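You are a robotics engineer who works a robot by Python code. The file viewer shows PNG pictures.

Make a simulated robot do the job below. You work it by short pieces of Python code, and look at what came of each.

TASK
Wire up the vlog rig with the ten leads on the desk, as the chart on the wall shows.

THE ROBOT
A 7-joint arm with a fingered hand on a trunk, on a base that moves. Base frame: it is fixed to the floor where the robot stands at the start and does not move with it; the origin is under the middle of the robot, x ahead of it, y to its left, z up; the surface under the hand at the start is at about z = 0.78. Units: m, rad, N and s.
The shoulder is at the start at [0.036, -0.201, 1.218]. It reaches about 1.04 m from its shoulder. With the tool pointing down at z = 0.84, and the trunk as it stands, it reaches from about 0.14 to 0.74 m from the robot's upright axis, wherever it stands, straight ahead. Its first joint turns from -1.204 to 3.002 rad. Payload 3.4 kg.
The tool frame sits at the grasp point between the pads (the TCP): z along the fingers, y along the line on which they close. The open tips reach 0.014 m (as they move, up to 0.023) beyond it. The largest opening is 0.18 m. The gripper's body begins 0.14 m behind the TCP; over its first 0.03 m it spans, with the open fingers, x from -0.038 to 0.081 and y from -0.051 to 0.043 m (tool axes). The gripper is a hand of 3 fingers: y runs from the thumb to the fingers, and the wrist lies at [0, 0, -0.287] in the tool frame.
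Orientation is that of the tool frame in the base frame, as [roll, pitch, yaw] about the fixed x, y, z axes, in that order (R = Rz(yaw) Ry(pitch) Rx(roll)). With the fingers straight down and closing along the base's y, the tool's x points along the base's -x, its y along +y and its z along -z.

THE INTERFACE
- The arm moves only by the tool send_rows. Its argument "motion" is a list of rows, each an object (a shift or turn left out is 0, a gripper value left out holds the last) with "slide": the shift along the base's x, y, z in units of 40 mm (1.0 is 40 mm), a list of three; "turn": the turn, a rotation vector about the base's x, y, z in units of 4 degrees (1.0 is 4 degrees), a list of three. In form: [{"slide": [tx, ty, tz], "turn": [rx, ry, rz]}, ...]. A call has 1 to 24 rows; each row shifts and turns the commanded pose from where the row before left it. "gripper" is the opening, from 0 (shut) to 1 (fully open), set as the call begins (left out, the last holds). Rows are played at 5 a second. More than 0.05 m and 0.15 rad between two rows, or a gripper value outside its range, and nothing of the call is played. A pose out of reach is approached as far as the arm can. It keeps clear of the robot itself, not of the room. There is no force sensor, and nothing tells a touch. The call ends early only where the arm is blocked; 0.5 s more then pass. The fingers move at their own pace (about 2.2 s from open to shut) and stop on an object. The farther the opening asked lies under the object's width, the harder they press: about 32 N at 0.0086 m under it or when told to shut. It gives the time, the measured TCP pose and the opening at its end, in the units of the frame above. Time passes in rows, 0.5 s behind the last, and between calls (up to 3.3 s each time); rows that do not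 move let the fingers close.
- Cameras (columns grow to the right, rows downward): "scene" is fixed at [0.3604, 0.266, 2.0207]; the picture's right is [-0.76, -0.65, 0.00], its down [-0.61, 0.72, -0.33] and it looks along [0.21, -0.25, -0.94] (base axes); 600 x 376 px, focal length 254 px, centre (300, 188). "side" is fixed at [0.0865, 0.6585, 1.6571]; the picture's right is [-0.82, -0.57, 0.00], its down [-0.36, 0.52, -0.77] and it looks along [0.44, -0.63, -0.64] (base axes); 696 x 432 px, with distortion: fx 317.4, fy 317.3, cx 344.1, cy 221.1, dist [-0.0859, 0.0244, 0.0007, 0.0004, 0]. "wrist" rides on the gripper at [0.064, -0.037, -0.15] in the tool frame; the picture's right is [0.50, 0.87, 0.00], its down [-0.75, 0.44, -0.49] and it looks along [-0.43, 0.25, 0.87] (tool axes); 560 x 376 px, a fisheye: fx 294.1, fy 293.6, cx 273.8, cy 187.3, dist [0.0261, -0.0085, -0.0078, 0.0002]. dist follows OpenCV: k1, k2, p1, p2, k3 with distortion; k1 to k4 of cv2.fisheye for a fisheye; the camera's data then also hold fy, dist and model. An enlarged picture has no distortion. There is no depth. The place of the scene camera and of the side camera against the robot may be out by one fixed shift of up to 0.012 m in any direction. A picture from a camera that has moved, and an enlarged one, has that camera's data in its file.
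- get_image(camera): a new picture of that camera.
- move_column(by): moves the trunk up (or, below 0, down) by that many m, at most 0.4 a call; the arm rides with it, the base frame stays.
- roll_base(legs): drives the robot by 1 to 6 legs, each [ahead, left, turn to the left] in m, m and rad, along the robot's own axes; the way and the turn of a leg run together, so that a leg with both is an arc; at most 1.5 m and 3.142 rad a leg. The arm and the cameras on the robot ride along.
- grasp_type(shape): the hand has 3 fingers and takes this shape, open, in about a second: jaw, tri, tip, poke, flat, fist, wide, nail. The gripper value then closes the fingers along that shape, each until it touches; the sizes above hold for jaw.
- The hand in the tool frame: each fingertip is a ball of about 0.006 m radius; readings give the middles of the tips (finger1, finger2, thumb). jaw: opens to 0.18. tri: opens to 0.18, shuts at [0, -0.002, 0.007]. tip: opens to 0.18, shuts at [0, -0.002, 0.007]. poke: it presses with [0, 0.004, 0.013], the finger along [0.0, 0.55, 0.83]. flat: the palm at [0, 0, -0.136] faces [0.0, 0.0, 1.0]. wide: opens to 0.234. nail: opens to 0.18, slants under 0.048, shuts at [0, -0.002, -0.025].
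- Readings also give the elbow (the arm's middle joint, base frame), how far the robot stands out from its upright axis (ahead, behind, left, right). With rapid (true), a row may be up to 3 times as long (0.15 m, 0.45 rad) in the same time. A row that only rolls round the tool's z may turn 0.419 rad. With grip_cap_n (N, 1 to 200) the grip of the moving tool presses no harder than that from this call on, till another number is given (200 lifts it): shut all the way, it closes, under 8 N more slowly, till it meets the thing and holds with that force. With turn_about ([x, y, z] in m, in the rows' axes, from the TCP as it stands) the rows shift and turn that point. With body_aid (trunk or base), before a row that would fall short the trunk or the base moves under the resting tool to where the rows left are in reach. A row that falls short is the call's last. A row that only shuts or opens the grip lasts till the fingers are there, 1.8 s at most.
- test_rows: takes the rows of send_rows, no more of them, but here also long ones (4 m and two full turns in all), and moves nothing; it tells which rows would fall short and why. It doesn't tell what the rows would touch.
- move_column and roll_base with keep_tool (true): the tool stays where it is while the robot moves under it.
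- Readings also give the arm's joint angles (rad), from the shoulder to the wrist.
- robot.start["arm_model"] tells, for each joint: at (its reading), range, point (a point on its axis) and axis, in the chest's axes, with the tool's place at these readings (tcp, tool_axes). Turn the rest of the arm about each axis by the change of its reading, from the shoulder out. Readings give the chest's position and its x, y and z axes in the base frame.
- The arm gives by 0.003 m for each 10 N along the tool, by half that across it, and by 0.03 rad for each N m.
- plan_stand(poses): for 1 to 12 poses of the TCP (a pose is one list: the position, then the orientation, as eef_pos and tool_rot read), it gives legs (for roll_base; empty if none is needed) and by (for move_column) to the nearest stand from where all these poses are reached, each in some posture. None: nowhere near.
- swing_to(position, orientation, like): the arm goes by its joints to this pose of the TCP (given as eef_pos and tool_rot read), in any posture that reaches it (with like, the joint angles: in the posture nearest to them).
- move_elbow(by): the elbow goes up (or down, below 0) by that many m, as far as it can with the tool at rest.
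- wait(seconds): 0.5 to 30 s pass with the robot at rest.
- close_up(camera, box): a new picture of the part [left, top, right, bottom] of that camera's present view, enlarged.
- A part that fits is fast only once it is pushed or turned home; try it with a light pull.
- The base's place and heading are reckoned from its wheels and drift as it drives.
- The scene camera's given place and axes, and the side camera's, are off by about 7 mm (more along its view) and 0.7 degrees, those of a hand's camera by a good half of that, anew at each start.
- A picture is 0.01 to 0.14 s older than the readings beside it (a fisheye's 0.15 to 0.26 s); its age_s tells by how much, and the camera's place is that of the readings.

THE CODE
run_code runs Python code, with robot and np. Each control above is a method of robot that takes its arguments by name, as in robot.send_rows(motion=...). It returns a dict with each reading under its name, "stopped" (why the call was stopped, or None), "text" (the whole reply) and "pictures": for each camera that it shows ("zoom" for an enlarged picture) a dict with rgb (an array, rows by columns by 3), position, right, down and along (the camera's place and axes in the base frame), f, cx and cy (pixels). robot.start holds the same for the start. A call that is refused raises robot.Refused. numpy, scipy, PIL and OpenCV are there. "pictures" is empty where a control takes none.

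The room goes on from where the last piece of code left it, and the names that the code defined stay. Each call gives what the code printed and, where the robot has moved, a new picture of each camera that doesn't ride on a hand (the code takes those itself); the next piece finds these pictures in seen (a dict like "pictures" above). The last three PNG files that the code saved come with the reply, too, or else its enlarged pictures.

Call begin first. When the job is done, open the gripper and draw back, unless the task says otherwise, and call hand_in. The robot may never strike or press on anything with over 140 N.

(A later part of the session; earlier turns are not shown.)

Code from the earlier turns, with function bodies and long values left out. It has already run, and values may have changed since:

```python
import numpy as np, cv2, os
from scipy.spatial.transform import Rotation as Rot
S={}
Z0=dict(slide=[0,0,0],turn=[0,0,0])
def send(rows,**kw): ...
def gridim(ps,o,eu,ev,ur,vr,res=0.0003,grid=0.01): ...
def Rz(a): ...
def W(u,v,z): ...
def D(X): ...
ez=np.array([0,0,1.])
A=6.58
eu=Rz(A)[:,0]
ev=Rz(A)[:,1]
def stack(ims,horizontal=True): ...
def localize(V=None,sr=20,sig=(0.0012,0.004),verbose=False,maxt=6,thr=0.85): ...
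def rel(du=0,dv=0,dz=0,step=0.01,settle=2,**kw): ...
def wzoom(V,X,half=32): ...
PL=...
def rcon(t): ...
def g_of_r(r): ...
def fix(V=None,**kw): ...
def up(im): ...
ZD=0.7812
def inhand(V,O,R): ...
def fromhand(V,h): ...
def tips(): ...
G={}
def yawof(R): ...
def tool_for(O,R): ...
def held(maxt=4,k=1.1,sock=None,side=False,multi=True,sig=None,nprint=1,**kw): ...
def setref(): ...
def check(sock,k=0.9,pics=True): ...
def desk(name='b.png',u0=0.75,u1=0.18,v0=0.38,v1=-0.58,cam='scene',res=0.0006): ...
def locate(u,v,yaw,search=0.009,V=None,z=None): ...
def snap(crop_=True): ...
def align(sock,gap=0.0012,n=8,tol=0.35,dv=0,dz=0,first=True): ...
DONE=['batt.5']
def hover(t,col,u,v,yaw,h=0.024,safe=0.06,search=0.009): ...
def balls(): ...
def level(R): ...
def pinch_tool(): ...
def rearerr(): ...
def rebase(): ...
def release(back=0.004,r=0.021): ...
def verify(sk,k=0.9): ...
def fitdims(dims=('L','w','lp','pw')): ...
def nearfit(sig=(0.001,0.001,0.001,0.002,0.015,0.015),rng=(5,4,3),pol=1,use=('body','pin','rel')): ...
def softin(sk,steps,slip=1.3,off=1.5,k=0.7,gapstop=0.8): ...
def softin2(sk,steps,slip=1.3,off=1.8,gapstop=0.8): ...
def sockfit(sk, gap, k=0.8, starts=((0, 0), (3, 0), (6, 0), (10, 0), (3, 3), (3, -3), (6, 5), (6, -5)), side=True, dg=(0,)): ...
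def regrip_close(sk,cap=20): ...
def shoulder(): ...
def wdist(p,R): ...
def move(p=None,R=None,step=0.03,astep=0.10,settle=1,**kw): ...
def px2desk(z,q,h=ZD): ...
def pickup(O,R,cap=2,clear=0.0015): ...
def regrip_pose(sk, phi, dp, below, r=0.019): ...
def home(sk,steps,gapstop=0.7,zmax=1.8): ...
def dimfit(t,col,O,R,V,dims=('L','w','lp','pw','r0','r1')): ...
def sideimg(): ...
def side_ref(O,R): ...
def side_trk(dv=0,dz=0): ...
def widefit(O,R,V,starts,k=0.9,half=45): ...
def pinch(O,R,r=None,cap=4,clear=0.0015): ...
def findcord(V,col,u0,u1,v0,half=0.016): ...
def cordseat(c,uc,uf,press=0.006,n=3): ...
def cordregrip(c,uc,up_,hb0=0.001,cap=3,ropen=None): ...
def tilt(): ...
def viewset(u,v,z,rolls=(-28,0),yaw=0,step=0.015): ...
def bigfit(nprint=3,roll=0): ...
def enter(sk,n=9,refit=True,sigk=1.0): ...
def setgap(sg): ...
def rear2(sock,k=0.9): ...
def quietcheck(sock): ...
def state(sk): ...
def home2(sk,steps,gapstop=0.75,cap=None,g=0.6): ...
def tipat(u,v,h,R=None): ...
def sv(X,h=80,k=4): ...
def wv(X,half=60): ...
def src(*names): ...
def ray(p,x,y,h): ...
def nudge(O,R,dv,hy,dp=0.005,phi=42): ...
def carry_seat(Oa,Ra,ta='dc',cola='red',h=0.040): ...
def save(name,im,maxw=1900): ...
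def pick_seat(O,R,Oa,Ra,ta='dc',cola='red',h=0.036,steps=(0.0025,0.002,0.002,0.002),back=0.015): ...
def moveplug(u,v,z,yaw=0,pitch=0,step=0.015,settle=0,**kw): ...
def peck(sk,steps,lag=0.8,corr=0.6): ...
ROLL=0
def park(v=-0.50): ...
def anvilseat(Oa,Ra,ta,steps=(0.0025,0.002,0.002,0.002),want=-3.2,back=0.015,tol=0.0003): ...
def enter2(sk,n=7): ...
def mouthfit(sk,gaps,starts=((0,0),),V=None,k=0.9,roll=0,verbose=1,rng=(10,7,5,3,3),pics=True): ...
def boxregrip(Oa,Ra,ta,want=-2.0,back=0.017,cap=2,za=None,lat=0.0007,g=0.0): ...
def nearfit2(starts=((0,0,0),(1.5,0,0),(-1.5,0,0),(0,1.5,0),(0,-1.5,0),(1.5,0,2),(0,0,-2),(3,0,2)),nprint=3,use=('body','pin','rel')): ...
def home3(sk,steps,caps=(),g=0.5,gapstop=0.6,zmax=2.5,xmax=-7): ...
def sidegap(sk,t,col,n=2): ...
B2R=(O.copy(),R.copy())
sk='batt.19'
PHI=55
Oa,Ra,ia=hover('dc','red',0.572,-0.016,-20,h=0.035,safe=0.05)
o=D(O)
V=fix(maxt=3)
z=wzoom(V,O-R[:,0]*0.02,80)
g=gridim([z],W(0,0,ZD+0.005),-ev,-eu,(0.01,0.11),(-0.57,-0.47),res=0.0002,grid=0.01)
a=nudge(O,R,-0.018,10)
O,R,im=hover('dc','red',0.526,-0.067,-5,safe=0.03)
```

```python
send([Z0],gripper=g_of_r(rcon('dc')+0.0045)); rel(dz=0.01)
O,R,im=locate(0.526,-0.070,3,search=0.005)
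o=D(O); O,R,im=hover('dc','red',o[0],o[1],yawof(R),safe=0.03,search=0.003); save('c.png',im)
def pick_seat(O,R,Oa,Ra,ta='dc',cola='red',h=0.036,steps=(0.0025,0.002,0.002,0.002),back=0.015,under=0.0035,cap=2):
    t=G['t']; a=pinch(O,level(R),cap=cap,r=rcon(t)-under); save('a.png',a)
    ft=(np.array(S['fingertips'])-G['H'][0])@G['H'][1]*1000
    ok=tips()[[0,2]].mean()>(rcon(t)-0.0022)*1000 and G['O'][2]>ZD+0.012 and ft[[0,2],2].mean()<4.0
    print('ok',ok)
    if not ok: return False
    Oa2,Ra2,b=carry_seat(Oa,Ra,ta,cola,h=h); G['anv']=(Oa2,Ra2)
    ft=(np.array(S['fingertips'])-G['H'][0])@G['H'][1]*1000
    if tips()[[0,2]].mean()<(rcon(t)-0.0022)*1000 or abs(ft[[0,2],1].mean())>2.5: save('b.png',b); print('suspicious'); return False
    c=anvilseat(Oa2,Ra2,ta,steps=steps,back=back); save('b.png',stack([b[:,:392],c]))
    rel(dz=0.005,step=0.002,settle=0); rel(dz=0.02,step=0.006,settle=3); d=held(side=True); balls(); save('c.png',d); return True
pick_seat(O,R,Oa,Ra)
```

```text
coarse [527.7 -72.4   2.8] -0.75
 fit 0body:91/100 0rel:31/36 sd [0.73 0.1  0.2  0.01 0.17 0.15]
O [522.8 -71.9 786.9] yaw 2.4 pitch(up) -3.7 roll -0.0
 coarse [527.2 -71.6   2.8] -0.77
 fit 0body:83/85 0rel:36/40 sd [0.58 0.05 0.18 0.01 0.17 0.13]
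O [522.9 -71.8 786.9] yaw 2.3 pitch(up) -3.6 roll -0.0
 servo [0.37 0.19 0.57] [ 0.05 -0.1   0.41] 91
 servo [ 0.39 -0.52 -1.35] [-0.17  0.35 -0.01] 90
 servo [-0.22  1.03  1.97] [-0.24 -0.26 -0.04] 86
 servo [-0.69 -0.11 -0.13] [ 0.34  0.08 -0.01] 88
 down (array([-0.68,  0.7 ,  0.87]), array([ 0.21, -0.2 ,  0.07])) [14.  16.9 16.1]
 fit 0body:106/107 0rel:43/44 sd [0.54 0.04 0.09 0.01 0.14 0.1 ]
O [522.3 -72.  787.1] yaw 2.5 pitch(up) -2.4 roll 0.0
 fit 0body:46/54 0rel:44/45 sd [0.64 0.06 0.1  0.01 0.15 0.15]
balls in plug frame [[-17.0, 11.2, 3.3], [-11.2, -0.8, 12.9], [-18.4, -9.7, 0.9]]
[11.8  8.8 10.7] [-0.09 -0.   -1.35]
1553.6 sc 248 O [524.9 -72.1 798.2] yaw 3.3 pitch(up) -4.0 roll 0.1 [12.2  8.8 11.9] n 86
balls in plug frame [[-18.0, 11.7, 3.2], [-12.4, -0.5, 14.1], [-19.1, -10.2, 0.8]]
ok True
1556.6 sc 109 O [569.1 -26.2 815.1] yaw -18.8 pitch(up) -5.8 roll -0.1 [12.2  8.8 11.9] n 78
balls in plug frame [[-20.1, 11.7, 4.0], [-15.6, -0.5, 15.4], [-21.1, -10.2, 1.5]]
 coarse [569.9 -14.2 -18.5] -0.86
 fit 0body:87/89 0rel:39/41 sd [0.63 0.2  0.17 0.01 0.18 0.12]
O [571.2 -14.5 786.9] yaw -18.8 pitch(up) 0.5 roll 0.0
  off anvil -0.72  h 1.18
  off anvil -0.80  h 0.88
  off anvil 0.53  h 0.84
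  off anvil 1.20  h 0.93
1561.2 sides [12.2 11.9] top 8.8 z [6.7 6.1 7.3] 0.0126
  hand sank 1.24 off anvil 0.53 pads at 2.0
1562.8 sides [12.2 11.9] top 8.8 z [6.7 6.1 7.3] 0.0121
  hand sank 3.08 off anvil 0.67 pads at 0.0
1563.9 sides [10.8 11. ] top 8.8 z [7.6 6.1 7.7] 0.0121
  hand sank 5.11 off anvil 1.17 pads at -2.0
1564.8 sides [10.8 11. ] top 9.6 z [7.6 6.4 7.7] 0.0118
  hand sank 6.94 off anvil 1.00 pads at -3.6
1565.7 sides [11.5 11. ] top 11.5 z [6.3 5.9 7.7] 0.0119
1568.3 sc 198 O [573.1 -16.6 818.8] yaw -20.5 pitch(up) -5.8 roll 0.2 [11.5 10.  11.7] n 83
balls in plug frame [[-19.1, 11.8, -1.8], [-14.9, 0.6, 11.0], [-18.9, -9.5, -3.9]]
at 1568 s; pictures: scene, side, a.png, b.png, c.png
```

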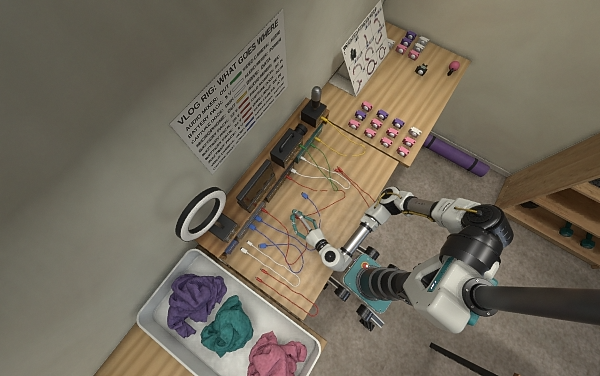

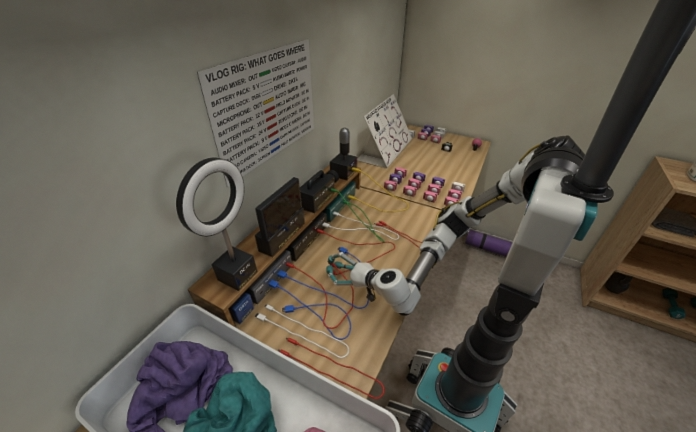

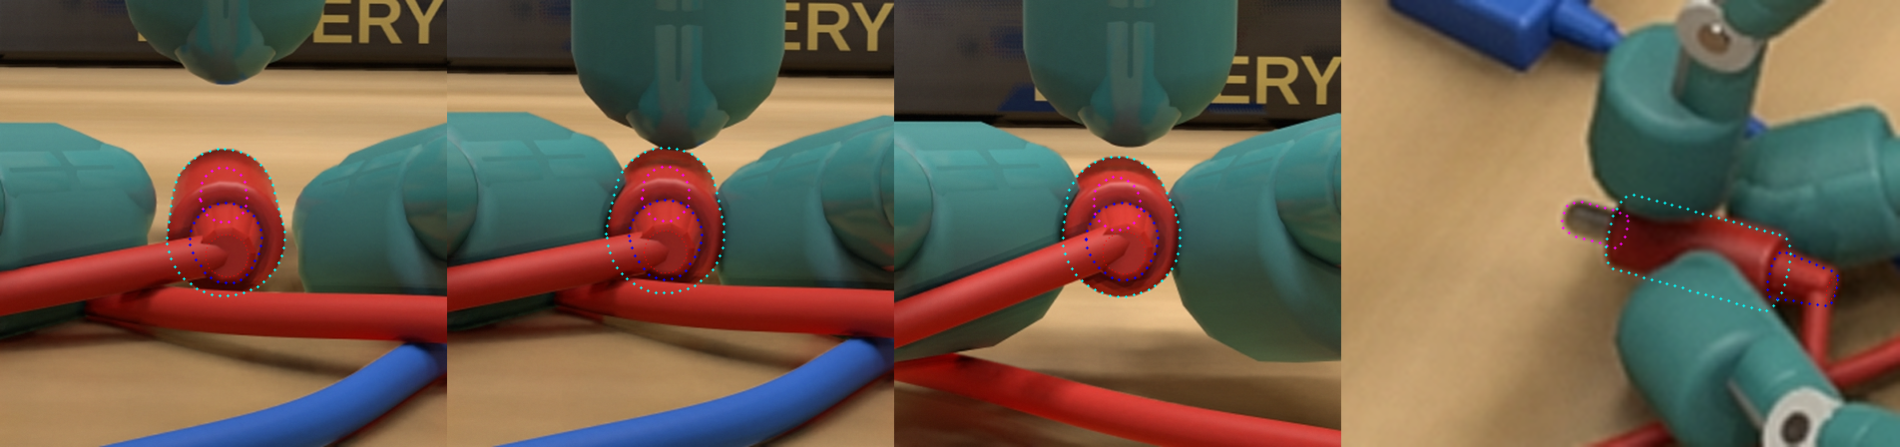

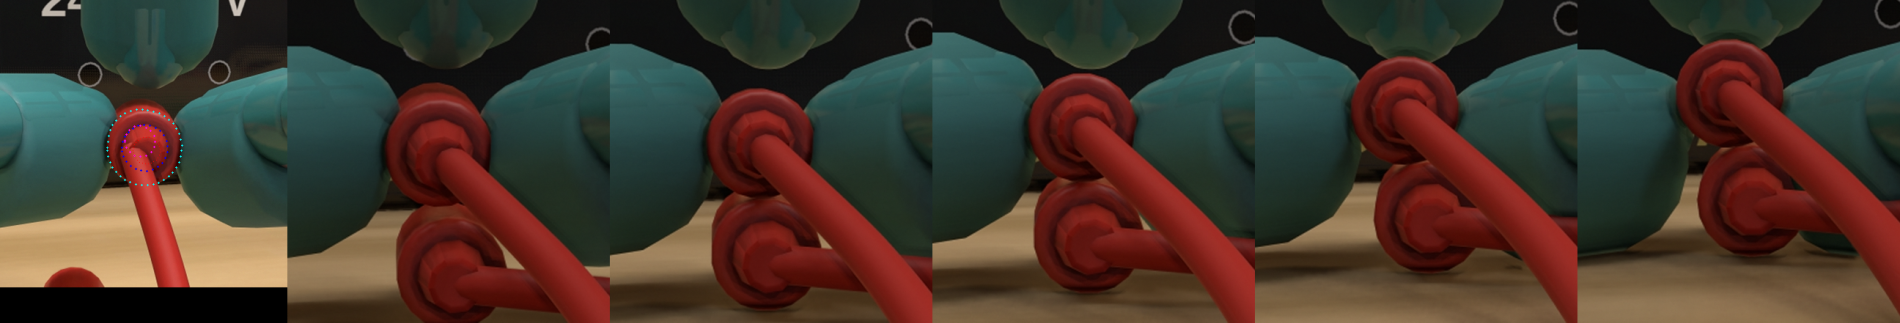

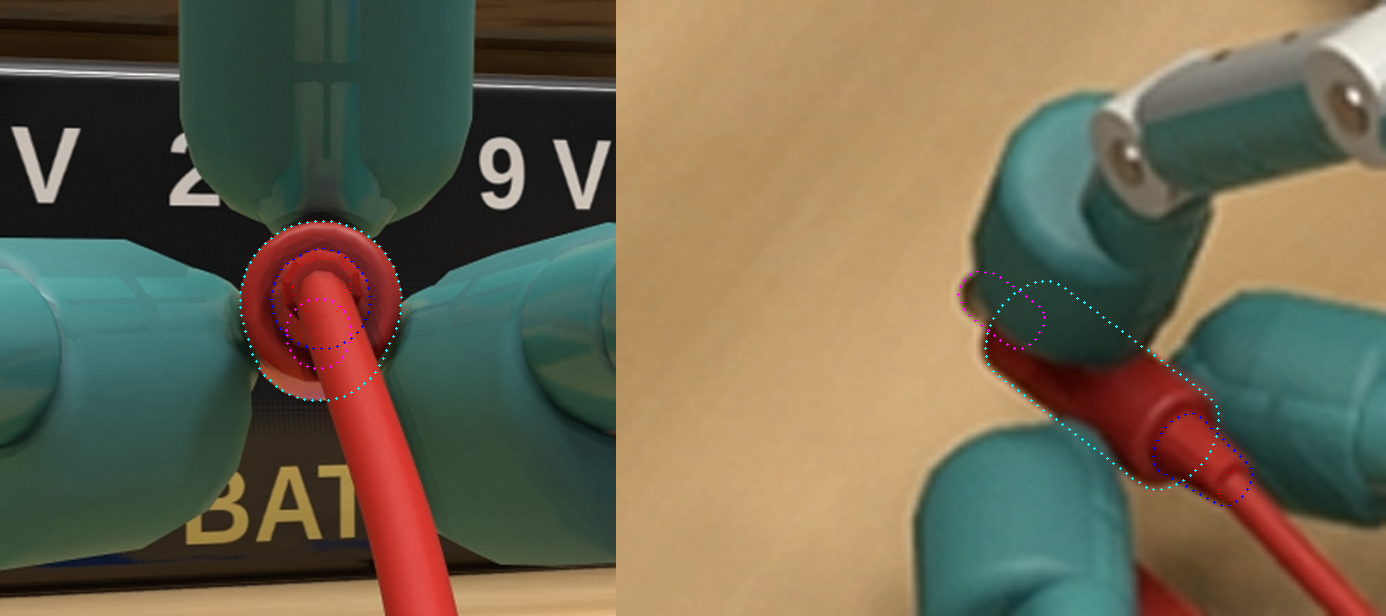

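```python
print(tilt()); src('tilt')
viewset(0.60,-0.03,0.85,yaw=15,step=0.012); im=bigfit(); save('a.png',im)
```

```text
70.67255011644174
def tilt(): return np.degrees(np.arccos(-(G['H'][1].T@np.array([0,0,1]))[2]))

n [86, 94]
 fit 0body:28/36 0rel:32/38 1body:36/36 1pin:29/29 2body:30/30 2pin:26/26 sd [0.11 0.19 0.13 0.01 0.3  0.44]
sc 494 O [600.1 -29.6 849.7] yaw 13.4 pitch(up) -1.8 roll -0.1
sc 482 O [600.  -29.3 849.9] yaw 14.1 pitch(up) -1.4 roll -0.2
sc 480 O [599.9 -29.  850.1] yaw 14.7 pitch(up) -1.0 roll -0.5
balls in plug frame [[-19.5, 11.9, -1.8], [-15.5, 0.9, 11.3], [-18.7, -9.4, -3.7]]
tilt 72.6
at 1575 s; pictures: scene, side, a.png
```

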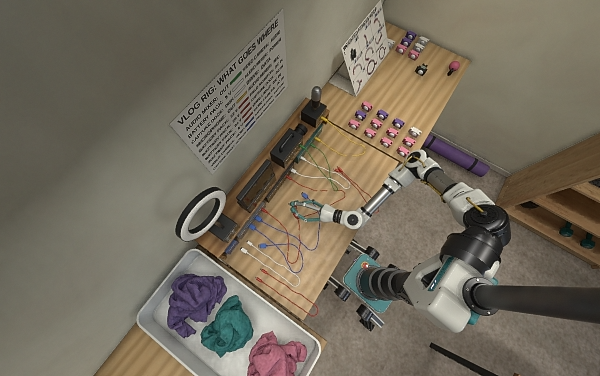

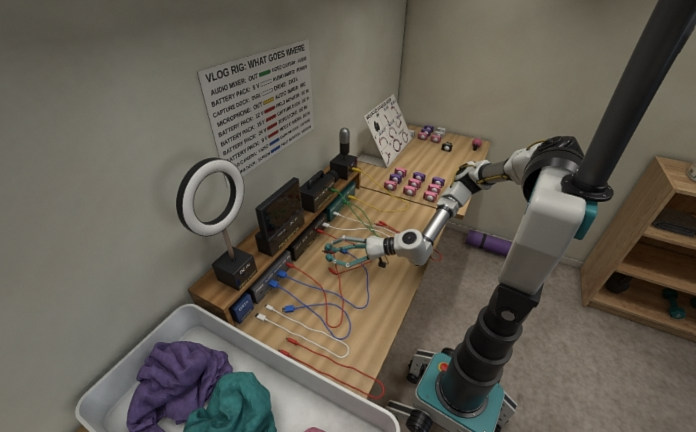

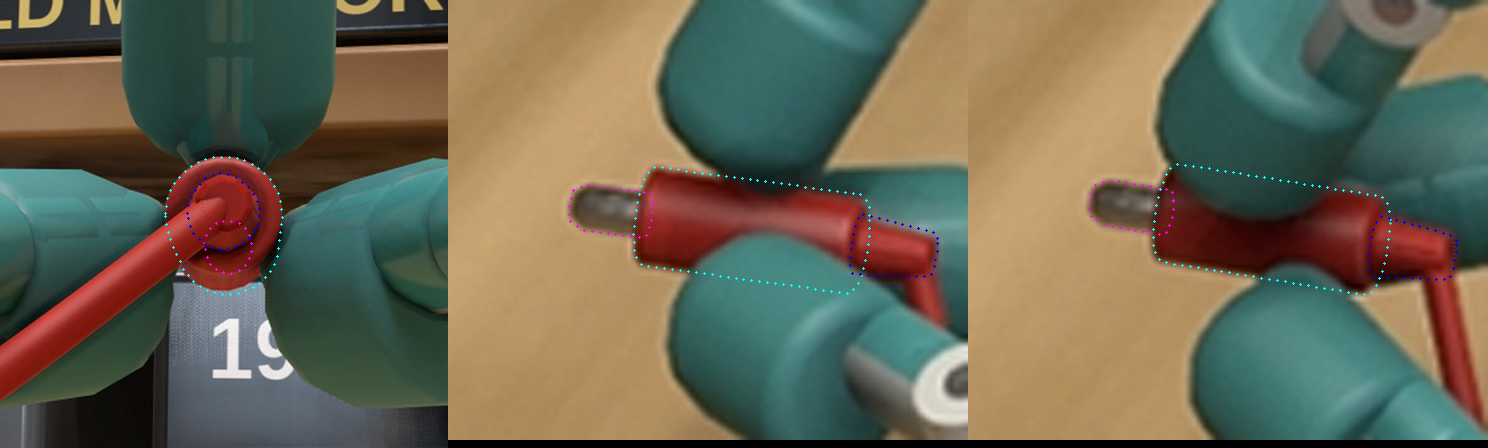

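```python
def relevel(Oa,Ra,ta,phi=56,over=0.008,extra=0.0005):
    t=G['t']; m=PL[t]; yaw=yawof(Ra); a=Rz(A+yaw)[:,0]; pit=phi-tilt(); zt=Oa[2]+PL[ta]['h']/2+m['h']/2
    P_=Oa-a*(PL[ta]['L']-over+m['dp']); 
    def go(h,step,settle):
        o=D(np.array([P_[0],P_[1],zt+h])+(a*np.cos(np.radians(pit))+ez*np.sin(np.radians(pit)))*m['dp']); moveplug(o[0],o[1],o[2],yaw,pitch=pit,step=step,settle=settle)
    go(0.03,0.012,1); fix(maxt=3); go(0.009,0.006,3); fix(maxt=3); go(0.007,0.003,2); V=fix(maxt=3); ims=[snap()]
    go(0.003,0.001,0); go(-extra,0.001,3); V=localize(maxt=3); O,R=fromhand(V,G['H']); Pn=O-R[:,0]*m['dp']; print('pad point height err %.2f'%((Pn[2]-zt)*1000)); ims.append(snap())
    Rn=R@Rot.from_euler('y',pit,degrees=True).as_matrix(); G['H']=inhand(V,Pn+Rn[:,0]*m['dp'],Rn)
    rel(dz=0.006,step=0.002,settle=0); rel(dz=0.025,step=0.008,settle=1); ims.append(snap()); return stack(ims)
a=relevel(B2R[0],level(B2R[1]),'hdmi'); save('b.png',a)
viewset(0.61,-0.04,0.84,yaw=15,step=0.012); im=bigfit(); save('a.png',im)
```

```text
1579.5 sides [10.3 11. ] top 10.3 z [7.4 7.3 7.1] 0.0109
pad point height err 1.09
1582.0 sides [10.7 11. ] top 10.6 z [7.2 6.3 7.1] 0.0113
1584.2 sides [11.9 11. ] top 10.5 z [7.8 6.5 7.1] 0.011
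n [66, 79]
 fit 0body:43/48 0rel:19/28 1body:43/43 1pin:24/24 2body:32/32 2pin:21/21 sd [0.1  0.08 0.06 0.01 0.17 0.2 ]
sc 411 O [609.6 -39.8 833.3] yaw 16.2 pitch(up) -18.5 roll 0.1
sc 406 O [609.4 -38.8 833.7] yaw 21.3 pitch(up) -15.4 roll -0.5
sc 400 O [609.8 -39.7 833.3] yaw 19.0 pitch(up) -16.2 roll -0.1
balls in plug frame [[-18.7, 11.1, -4.5], [-15.5, 0.3, 11.6], [-18.9, -9.3, -3.1]]
tilt 74.4
at 1590 s; pictures: scene, side, b.png, a.png
```

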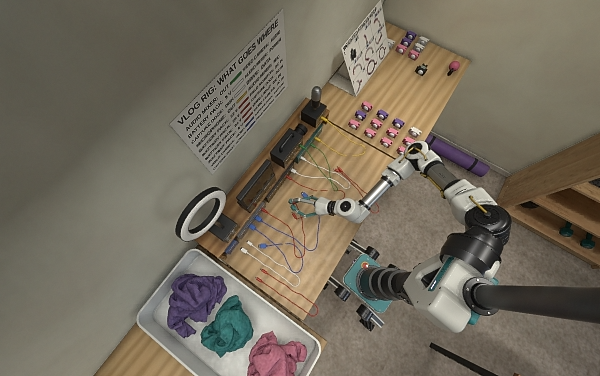

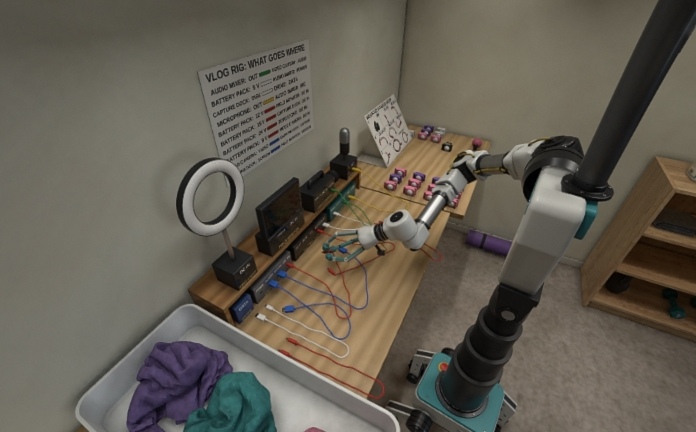

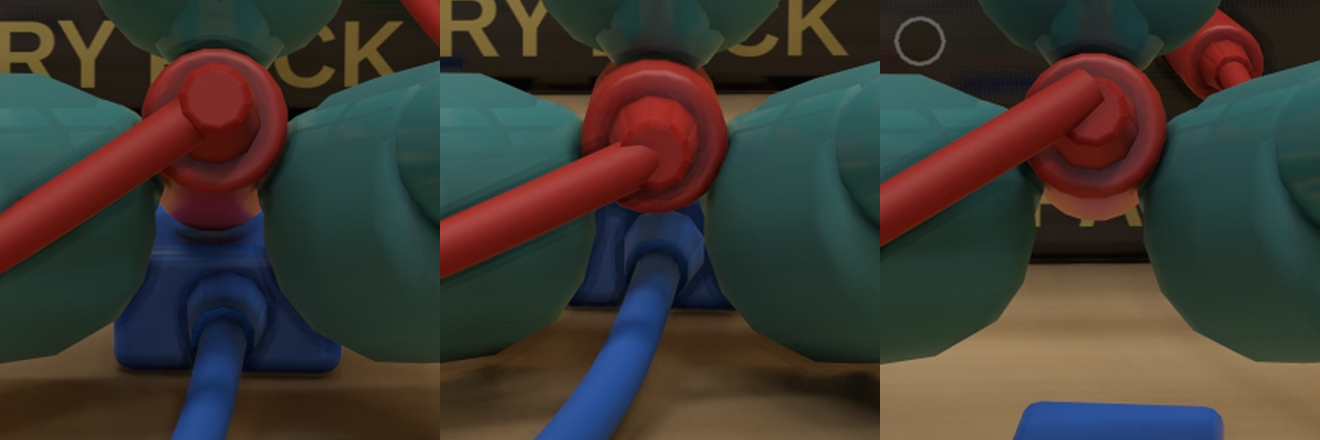

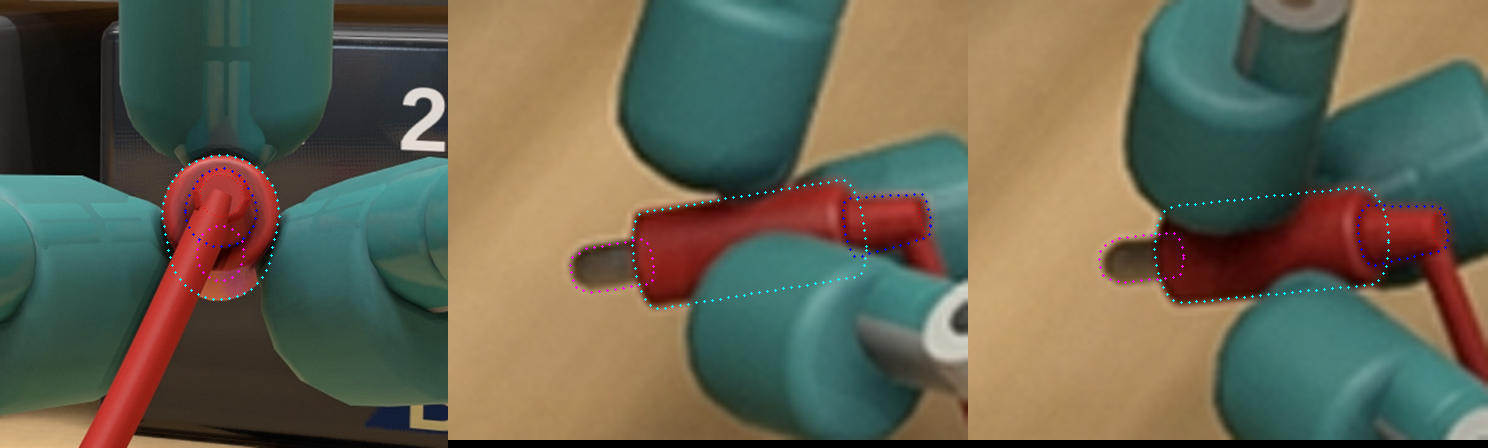

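```python
PITCH=0
def moveplug(u,v,z,yaw=0,pitch=None,step=0.015,settle=0,**kw):
    pitch=PITCH if pitch is None else pitch
    R=Rz(A+yaw)@Rot.from_euler('y',-pitch,degrees=True).as_matrix()
    if PL[G['t']]['kind']=='cyl': # keep the hand upright (or rolled by ROLL) for round plugs
        a=G['H'][1][:,0]; y=np.cross(np.array([0.8660254*-np.sin(np.radians(PHI)),0.5*np.sin(np.radians(PHI)),-np.cos(np.radians(PHI))]),a); y/=np.linalg.norm(y)
        G['H']=(G['H'][0],np.stack([a,y,np.cross(a,y)],1))
        R=R@Rot.from_euler('x',ROLL,degrees=True).as_matrix()
    p,Rw=tool_for(W(u,v,z),R); return move(p,Rw,step=step,astep=0.06,settle=settle,**kw)
viewset(0.61,-0.04,0.85,yaw=15,step=0.012); im=bigfit(); save('c.png',im)
PITCH=min(0,66.5-tilt()); ROLL=12; print('PITCH',PITCH)
moveplug(0.65,-0.0154,0.828,0,step=0.012,settle=2); check(sk,pics=False)
align(sk,gap=0.002,n=3,tol=0.4); check(sk); O1,R1=nearfit2(); save('a.png',G['im']); print('camera z',G['V']['pos'][2]-ZD)
```

```text
n [99, 109]
 fit 0body:40/48 0rel:27/35 1body:41/42 1pin:29/29 2body:31/31 2pin:29/29 sd [0.1  0.12 0.1  0.01 0.25 0.28]
sc 520 O [610.2 -38.5 850.3] yaw 15.9 pitch(up) -0.4 roll -0.1
sc 494 O [610.1 -38.5 850.4] yaw 16.0 pitch(up) -0.3 roll -0.3
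sc 493 O [610.4 -38.9 849.9] yaw 14.8 pitch(up) -1.4 roll -0.0
balls in plug frame [[-18.4, 11.0, -4.6], [-15.6, 0.0, 11.5], [-19.1, -9.4, -3.3]]
tilt 75.0
PITCH -8.492924490036998
1598.0 tip [-44.53   0.66  11.12] gap 53.4 ypr 0.4 -8.5 11.8 rear shift left 0.01 up 0.06 (0.77) [11.9 10.6 11. ] n 86
1600.1 tip [-12.66  -0.21  -1.51] gap 21.6 ypr -0.1 -8.6 12.1 rear shift left 0.26 up 0.04 (0.51) [11.9 10.6 11. ] n 56
1601.6 tip [-4.88 -0.38 -1.62] gap 13.8 ypr -0.1 -8.4 11.8 rear shift left 7.36 up -7.37 (0.44) [11.9 10.6 11. ] n 59
1602.5 tip [-1.95 -0.   -0.54] gap 10.9 ypr -0.2 -8.4 11.8 rear shift left 7.46 up -7.09 (0.46) [11.9 10.6 11. ] n 58
1603.2 tip [-1.59  0.17 -0.09] gap 10.5 ypr -0.2 -8.4 11.8 rear shift left 0.23 up 0.05 (0.50) [11.9 10.6 11. ] n 63
1603.2 tip [-1.59  0.17 -0.09] gap 10.5 ypr -0.2 -8.4 11.8 rear shift left 0.23 up 0.04 (0.50) [11.9 10.6 11. ] n 64
sc 168 O [693.9 -15.7 816.9] yaw -1.5 pitch(up) -9.7 roll 11.5 tip [-1.41 -0.55 -0.89]
sc 157 O [693.9 -14.8 818.2] yaw 0.6 pitch(up) -6.7 roll 13.9 tip [-1.32  0.66  0.86]
sc 157 O [693.8 -15.7 816.9] yaw -1.5 pitch(up) -9.7 roll 11.5 tip [-1.45 -0.55 -0.87]
camera z 0.036075556106371476
at 1603 s; pictures: scene, side, c.png, a.png
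```

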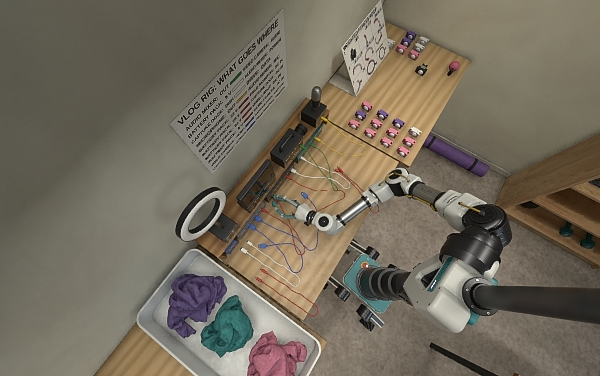

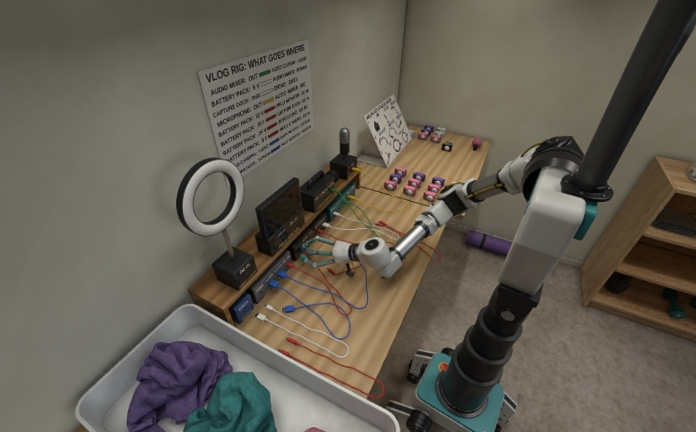

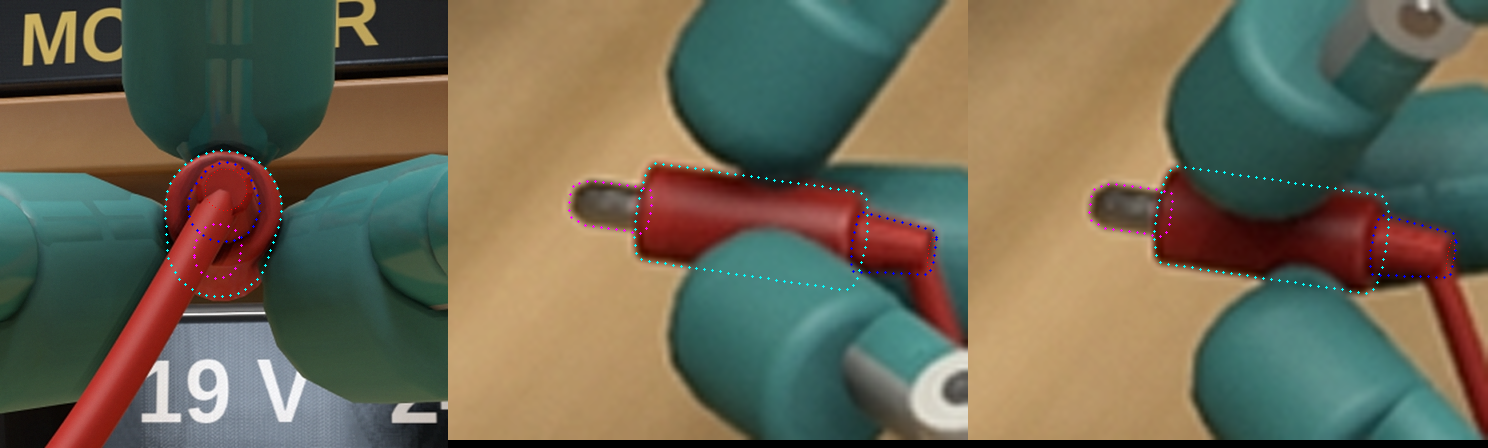

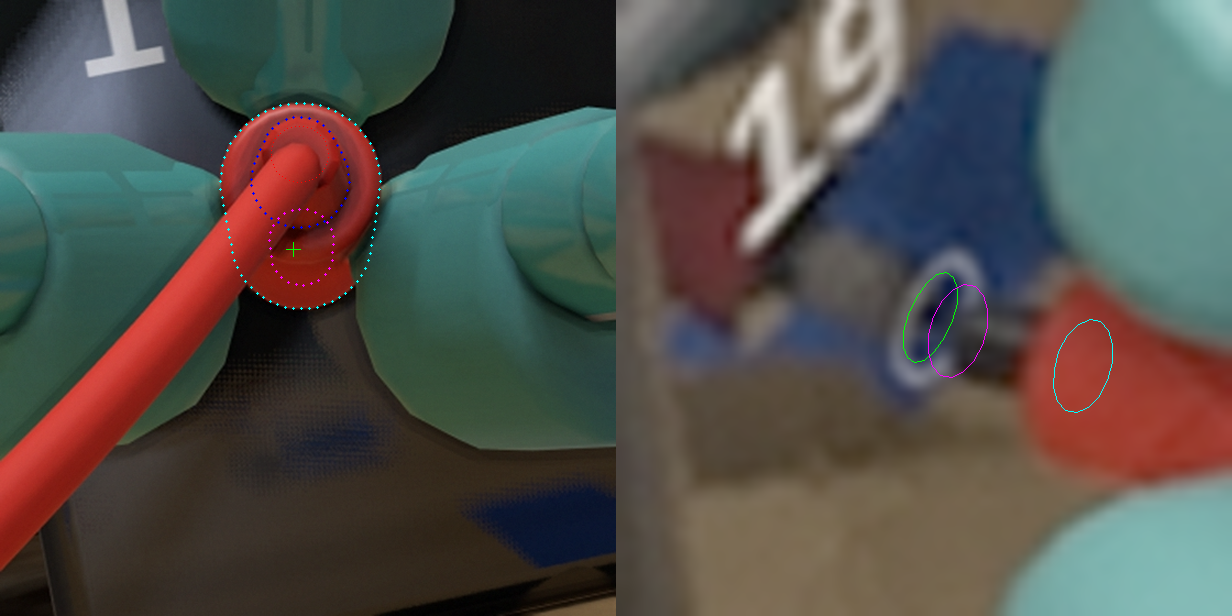

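```python
O1b=O1+ev*0.00015; R1b=Rz(0.4)@R1
G['H']=inhand(G['V'],O1b,R1b); setref(); check(sk,pics=False)
im=enter2(sk,n=6); save('a.png',im)
```

```text
1603.2 tip [-1.4  -0.34 -0.89] gap 10.3 ypr -1.1 -9.7 11.5 rear shift left -0.00 up -0.00 (1.00) [11.9 10.6 11. ] n 63
1603.9 tip [-1.45 -0.26 -0.72] gap 10.3 ypr -1.1 -9.8 11.5 rear shift left 0.11 up 0.16 (0.72) [11.9 10.6 11. ] n 63
1604.6 tip [-1.18 -0.47 -0.07] gap 10.1 ypr -1.1 -9.8 11.5 rear shift left 0.07 up 0.05 (0.96) [11.9 10.6 11. ] n 65
1605.3 tip [-1.21 -0.45 -0.11] gap 10.1 ypr -1.1 -9.8 11.5 rear shift left 0.08 up 0.06 (0.95) [11.9 10.6 11. ] n 64
1606.0 tip [-1.21 -0.42 -0.1 ] gap 10.1 ypr -1.1 -9.8 11.5 rear shift left 0.05 up 0.05 (0.96) [11.9 10.6 11. ] n 64
   SIDE gap 10.1 (moved 0.0, z -0.0) ncc 1.00
1606.9 tip [-0.94  0.76 -0.46] gap 9.8 ypr -1.1 -9.7 11.5 rear shift left 0.15 up 0.07 (0.89) [11.9 10.6 11. ] n 63
   SIDE gap 9.7 (moved 0.4, z -0.2) ncc 0.99
1607.8 tip [-0.17  0.28 -0.42] gap 9.0 ypr -1.1 -9.7 11.5 rear shift left 0.01 up -0.12 (0.96) [11.9 10.6 11. ] n 64
   SIDE gap 9.2 (moved 0.9, z -0.1) ncc 0.99
1608.7 tip [0.63 0.37 0.37] gap 8.2 ypr -1.1 -9.8 11.5 rear shift left 0.24 up 0.20 (0.91) [11.9 10.6 11. ] n 62
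   SIDE gap 8.4 (moved 1.7, z 0.7) ncc 0.99
1609.8 tip [ 1.03 -0.26  0.55] gap 7.8 ypr -1.1 -9.8 11.5 rear shift left 6.41 up -6.97 (0.72) [11.9 10.6 11. ] n 63
   SIDE gap 7.8 (moved 2.3, z 0.4) ncc 0.99
1610.6 tip [2.06 0.04 0.55] gap 6.8 ypr -1.1 -9.8 11.5 rear shift left 0.14 up 0.34 (0.90) [11.9 10.6 11. ] n 63
   SIDE gap 7.3 (moved 2.8, z 1.1) ncc 0.98
  blocked
balls in plug frame [[-18.9, 11.1, -4.4], [-16.2, 0.0, 11.6], [-19.2, -9.3, -3.3]]
at 1611 s; pictures: scene, side, a.png
```

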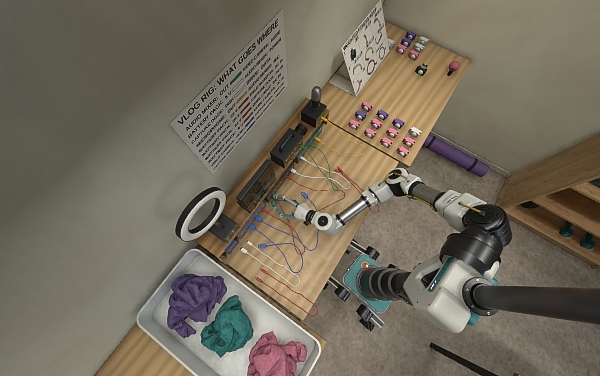

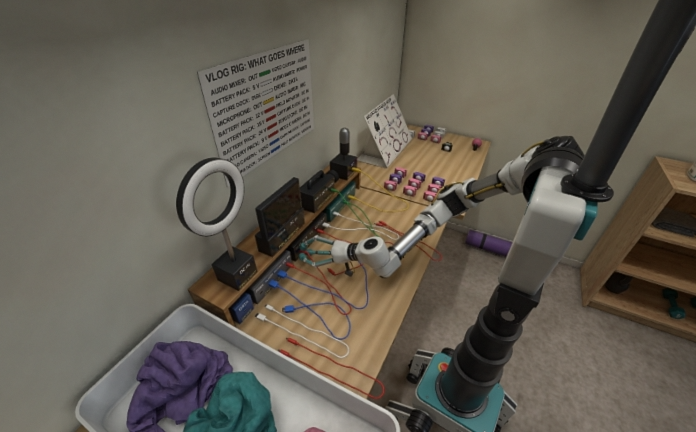

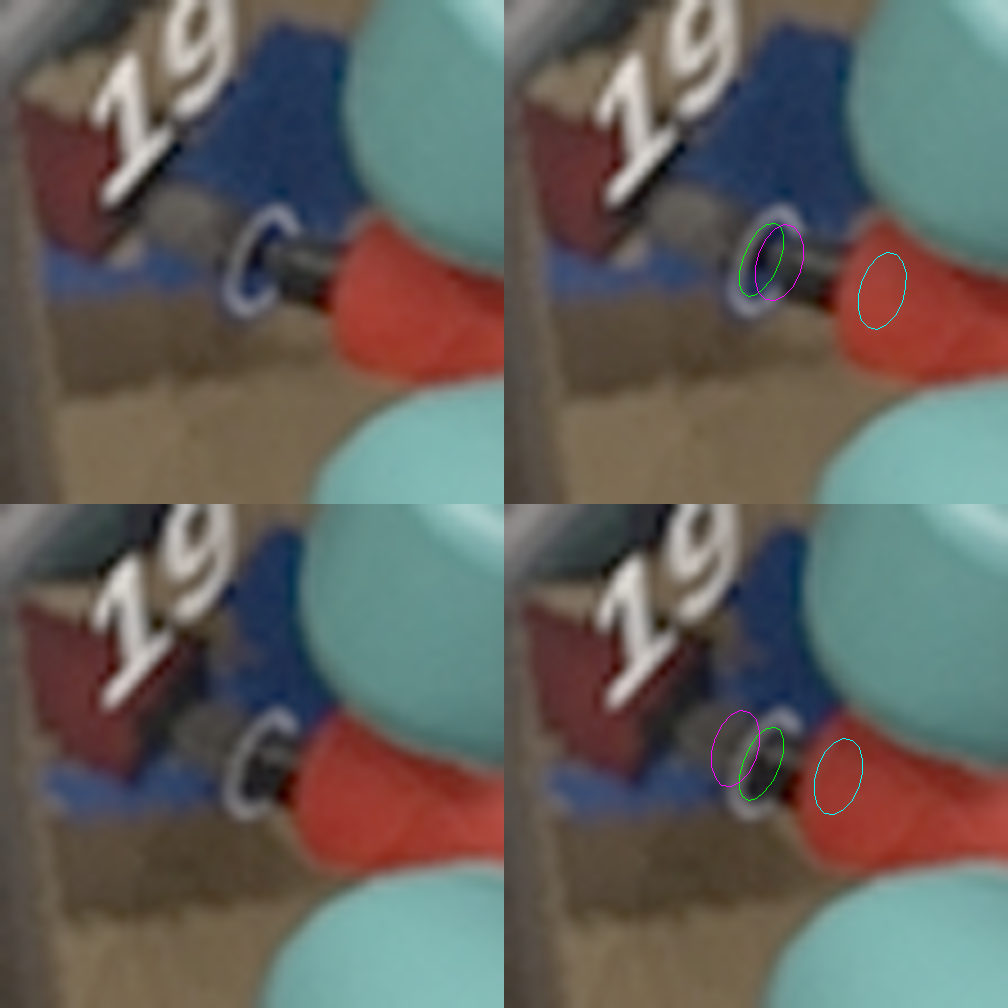

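```python
PITCH=0
im=mouthfit(sk,(7.3,),starts=((-10,0),(-8,0),(-12,0)))
rel(dz=-0.003,step=0.001); im=mouthfit(sk,(7.3,),starts=((-6,0),(-4,0),(-2,0)))
e=G['re']/1000; rel(dz=-0.8*e[2],dv=-0.8*e[1],step=0.001); im=mouthfit(sk,(6.5,7.5),starts=((-2,0),(0,0),(2,0)),verbose=3); save('a.png',im); print(G['V']['pos'][2]-ZD)
```

```text
1610.6 MOUTH sc 136 gap 7.4 yaw -1.7 pitch(up) -12.7 roll -0.3 rear [0.76 6.79] pads x -18.6 z -1.9 -5.0 top x -16.4
1611.7 MOUTH sc 118 gap 7.4  yaw -0.3 pitch(up) -6.8 roll -0.0 rear [0.15 3.85] pads x -18.3 z -1.9 -4.9 top x -14.7
1613.0 MOUTH sc 119 gap 7.3 ] yaw -0.3 pitch(up) 1.9 roll -0.0 rear [ 0.12 -0.65] pads x -18.7 z -2.1 -5.0 top x -12.9
1613.0 MOUTH sc 119 gap 7.3 3] yaw -0.2 pitch(up) 1.4 roll 0.0 rear [ 0.12 -0.64] pads x -18.7 z -2.1 -5.0 top x -12.9
1613.0 MOUTH sc 113 gap 7.3 ] yaw -0.3 pitch(up) 1.9 roll -0.0 rear [ 0.13 -0.65] pads x -18.7 z -2.1 -5.0 top x -12.9
0.031653830615090195
at 1613 s; pictures: scene, side, a.png
```

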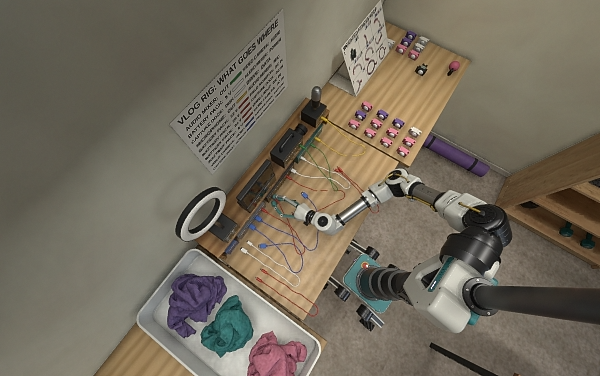

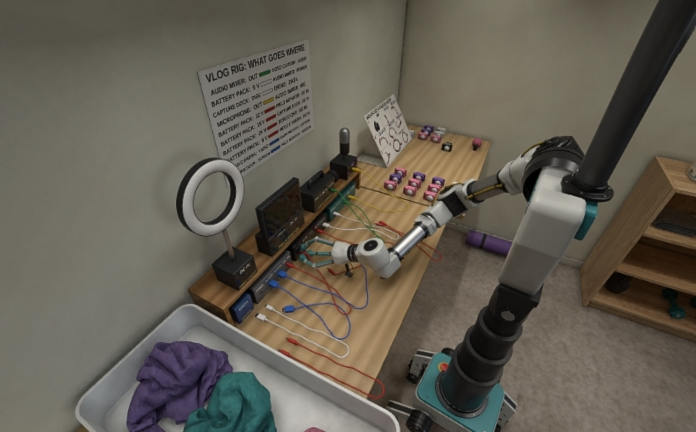

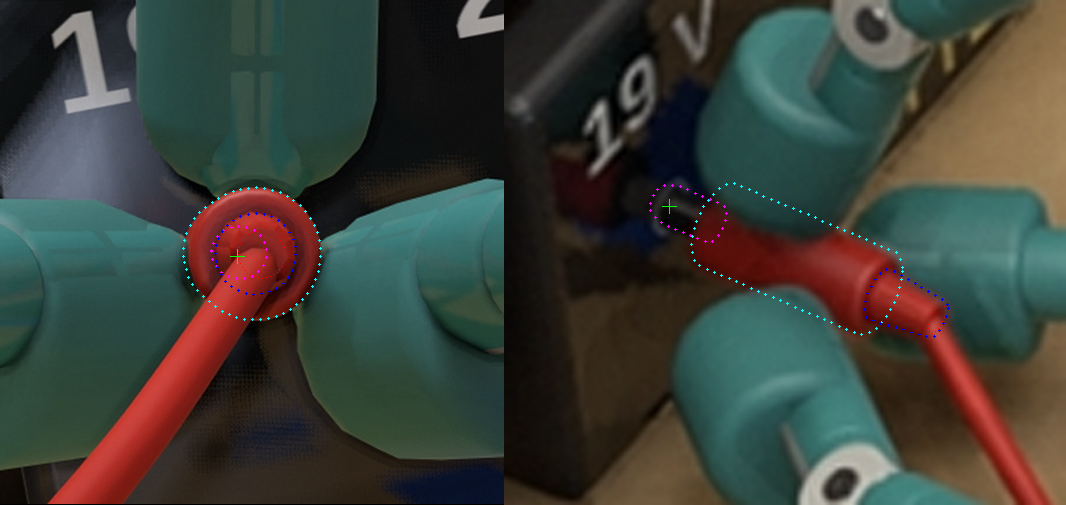

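```python
def finish(sk,caps=(4,7,11,16),n=9,r=0.021,back=0.003):
    im=home3(sk,[0.002]*n,caps=caps)
    if G['gap']<0.9:
        home3(sk,[0.0012]); release(back=back,r=r); im2=verify(sk); save('a.png',stack([im,im2])); return True
    save('a.png',im); return False
finish(sk)
```

```text
1616.1 MOUTH sc 104 gap 7.1 3] yaw -1.8 pitch(up) 1.0 roll 0.0 rear [ 0.84 -0.48] pads x -18.9 z -1.1 -4.8 top x -14.6
1617.3 MOUTH sc 127 gap 6.9  yaw -0.7 pitch(up) -0.1 roll -0.0 rear [0.3  0.06] pads x -18.5 z -0.7 -4.3 top x -13.2
1618.4 MOUTH sc 114 gap 6.0  yaw -1.0 pitch(up) -1.3 roll -0.0 rear [0.44 0.62] pads x -18.4 z -0.7 -4.3 top x -13.3
1619.5 MOUTH sc 116 gap 4.7  yaw -1.3 pitch(up) -0.4 roll -0.0 rear [0.6  0.19] pads x -18.4 z -0.6 -4.2 top x -13.1
1620.6 MOUTH sc 126 gap 4.0 3] yaw -1.4 pitch(up) 0.2 roll 0.0 rear [ 0.63 -0.11] pads x -18.1 z -0.5 -4.7 top x -14.3
1621.9 MOUTH sc 91 gap 1.4 3] yaw -0.3 pitch(up) 0.0 roll 0.0 rear [ 0.14 -0.02] pads x -17.7 z -0.4 -4.7 top x -14.0
1623.0 MOUTH sc 95 gap 0.2  yaw -0.0 pitch(up) -0.9 roll -0.0 rear [0.  0.4] pads x -17.9 z -0.5 -4.8 top x -12.7
1623.9 MOUTH sc 97 gap 0.1  yaw -0.0 pitch(up) -0.5 roll -0.0 rear [0.02 0.24] pads x -17.7 z -0.5 -4.8 top x -12.5
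VERIFY sc 179 O [703.5 -15.3 816.6] yaw 0.2 pitch(up) 0.7 roll -0.0 gap 0.6 [(175, np.float64(0.3)), (171, np.float64(0.2))]
at 1629 s; pictures: scene, side, a.png
```

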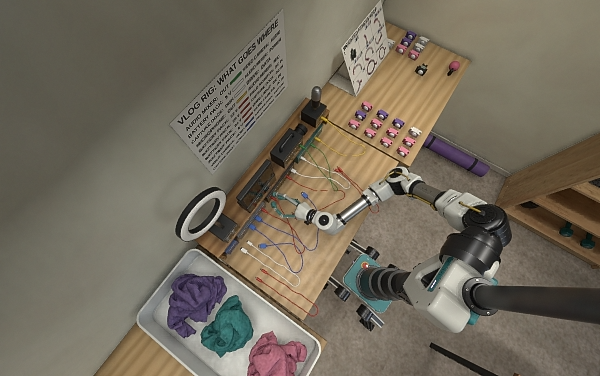

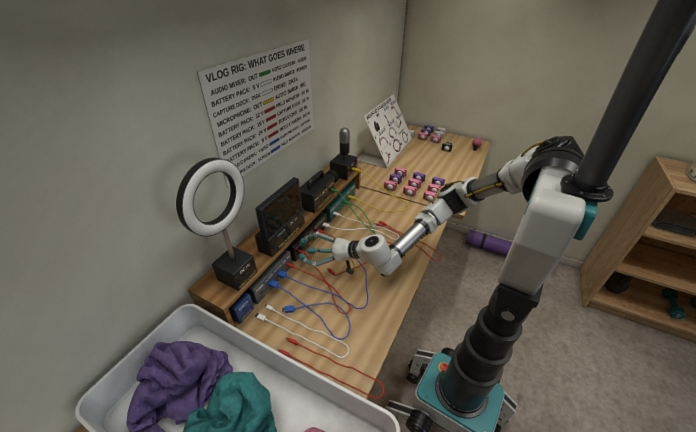

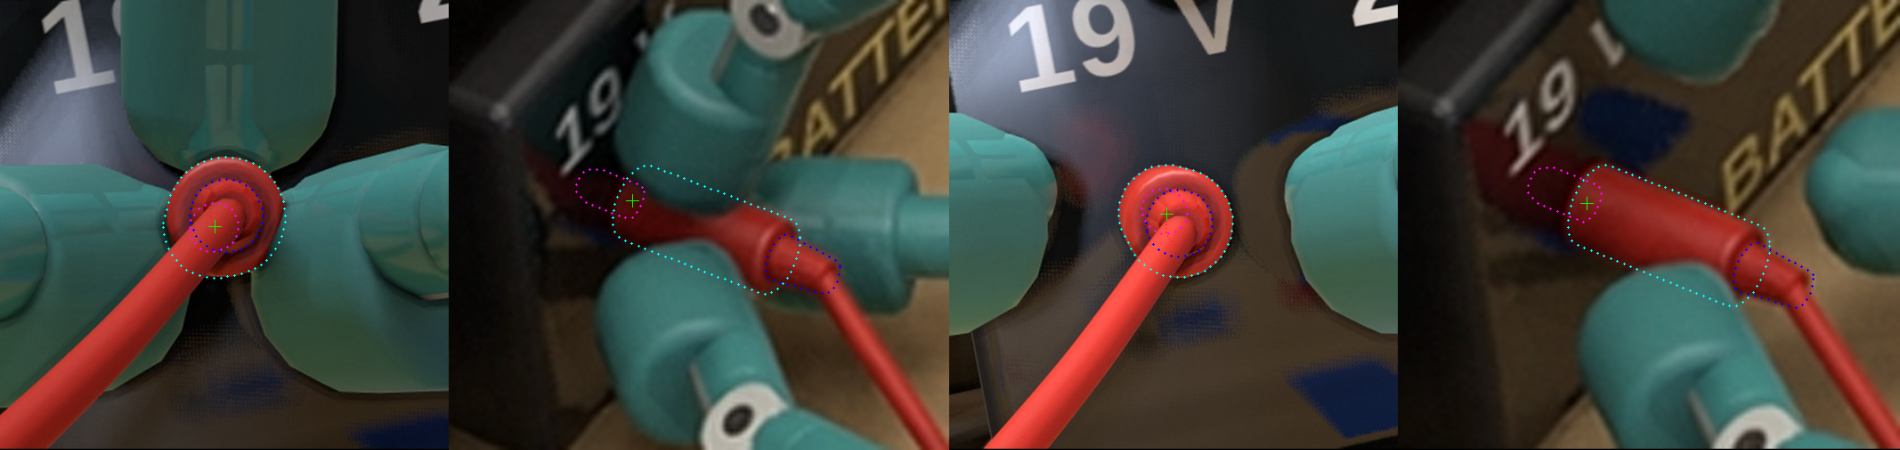

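```python
DONE.append(sk); ROLL=0; park(); save('a.png',sidegap(sk,'dc','red')); desk('b.png',v1=-0.45,res=0.0005); print(len(DONE))
```

```text
batt.19 [(220, 0.07), (216, 0.06), (214, 0.12), (205, 0.07)]
11
at 1637 s; pictures: scene, side, a.png, b.png
```

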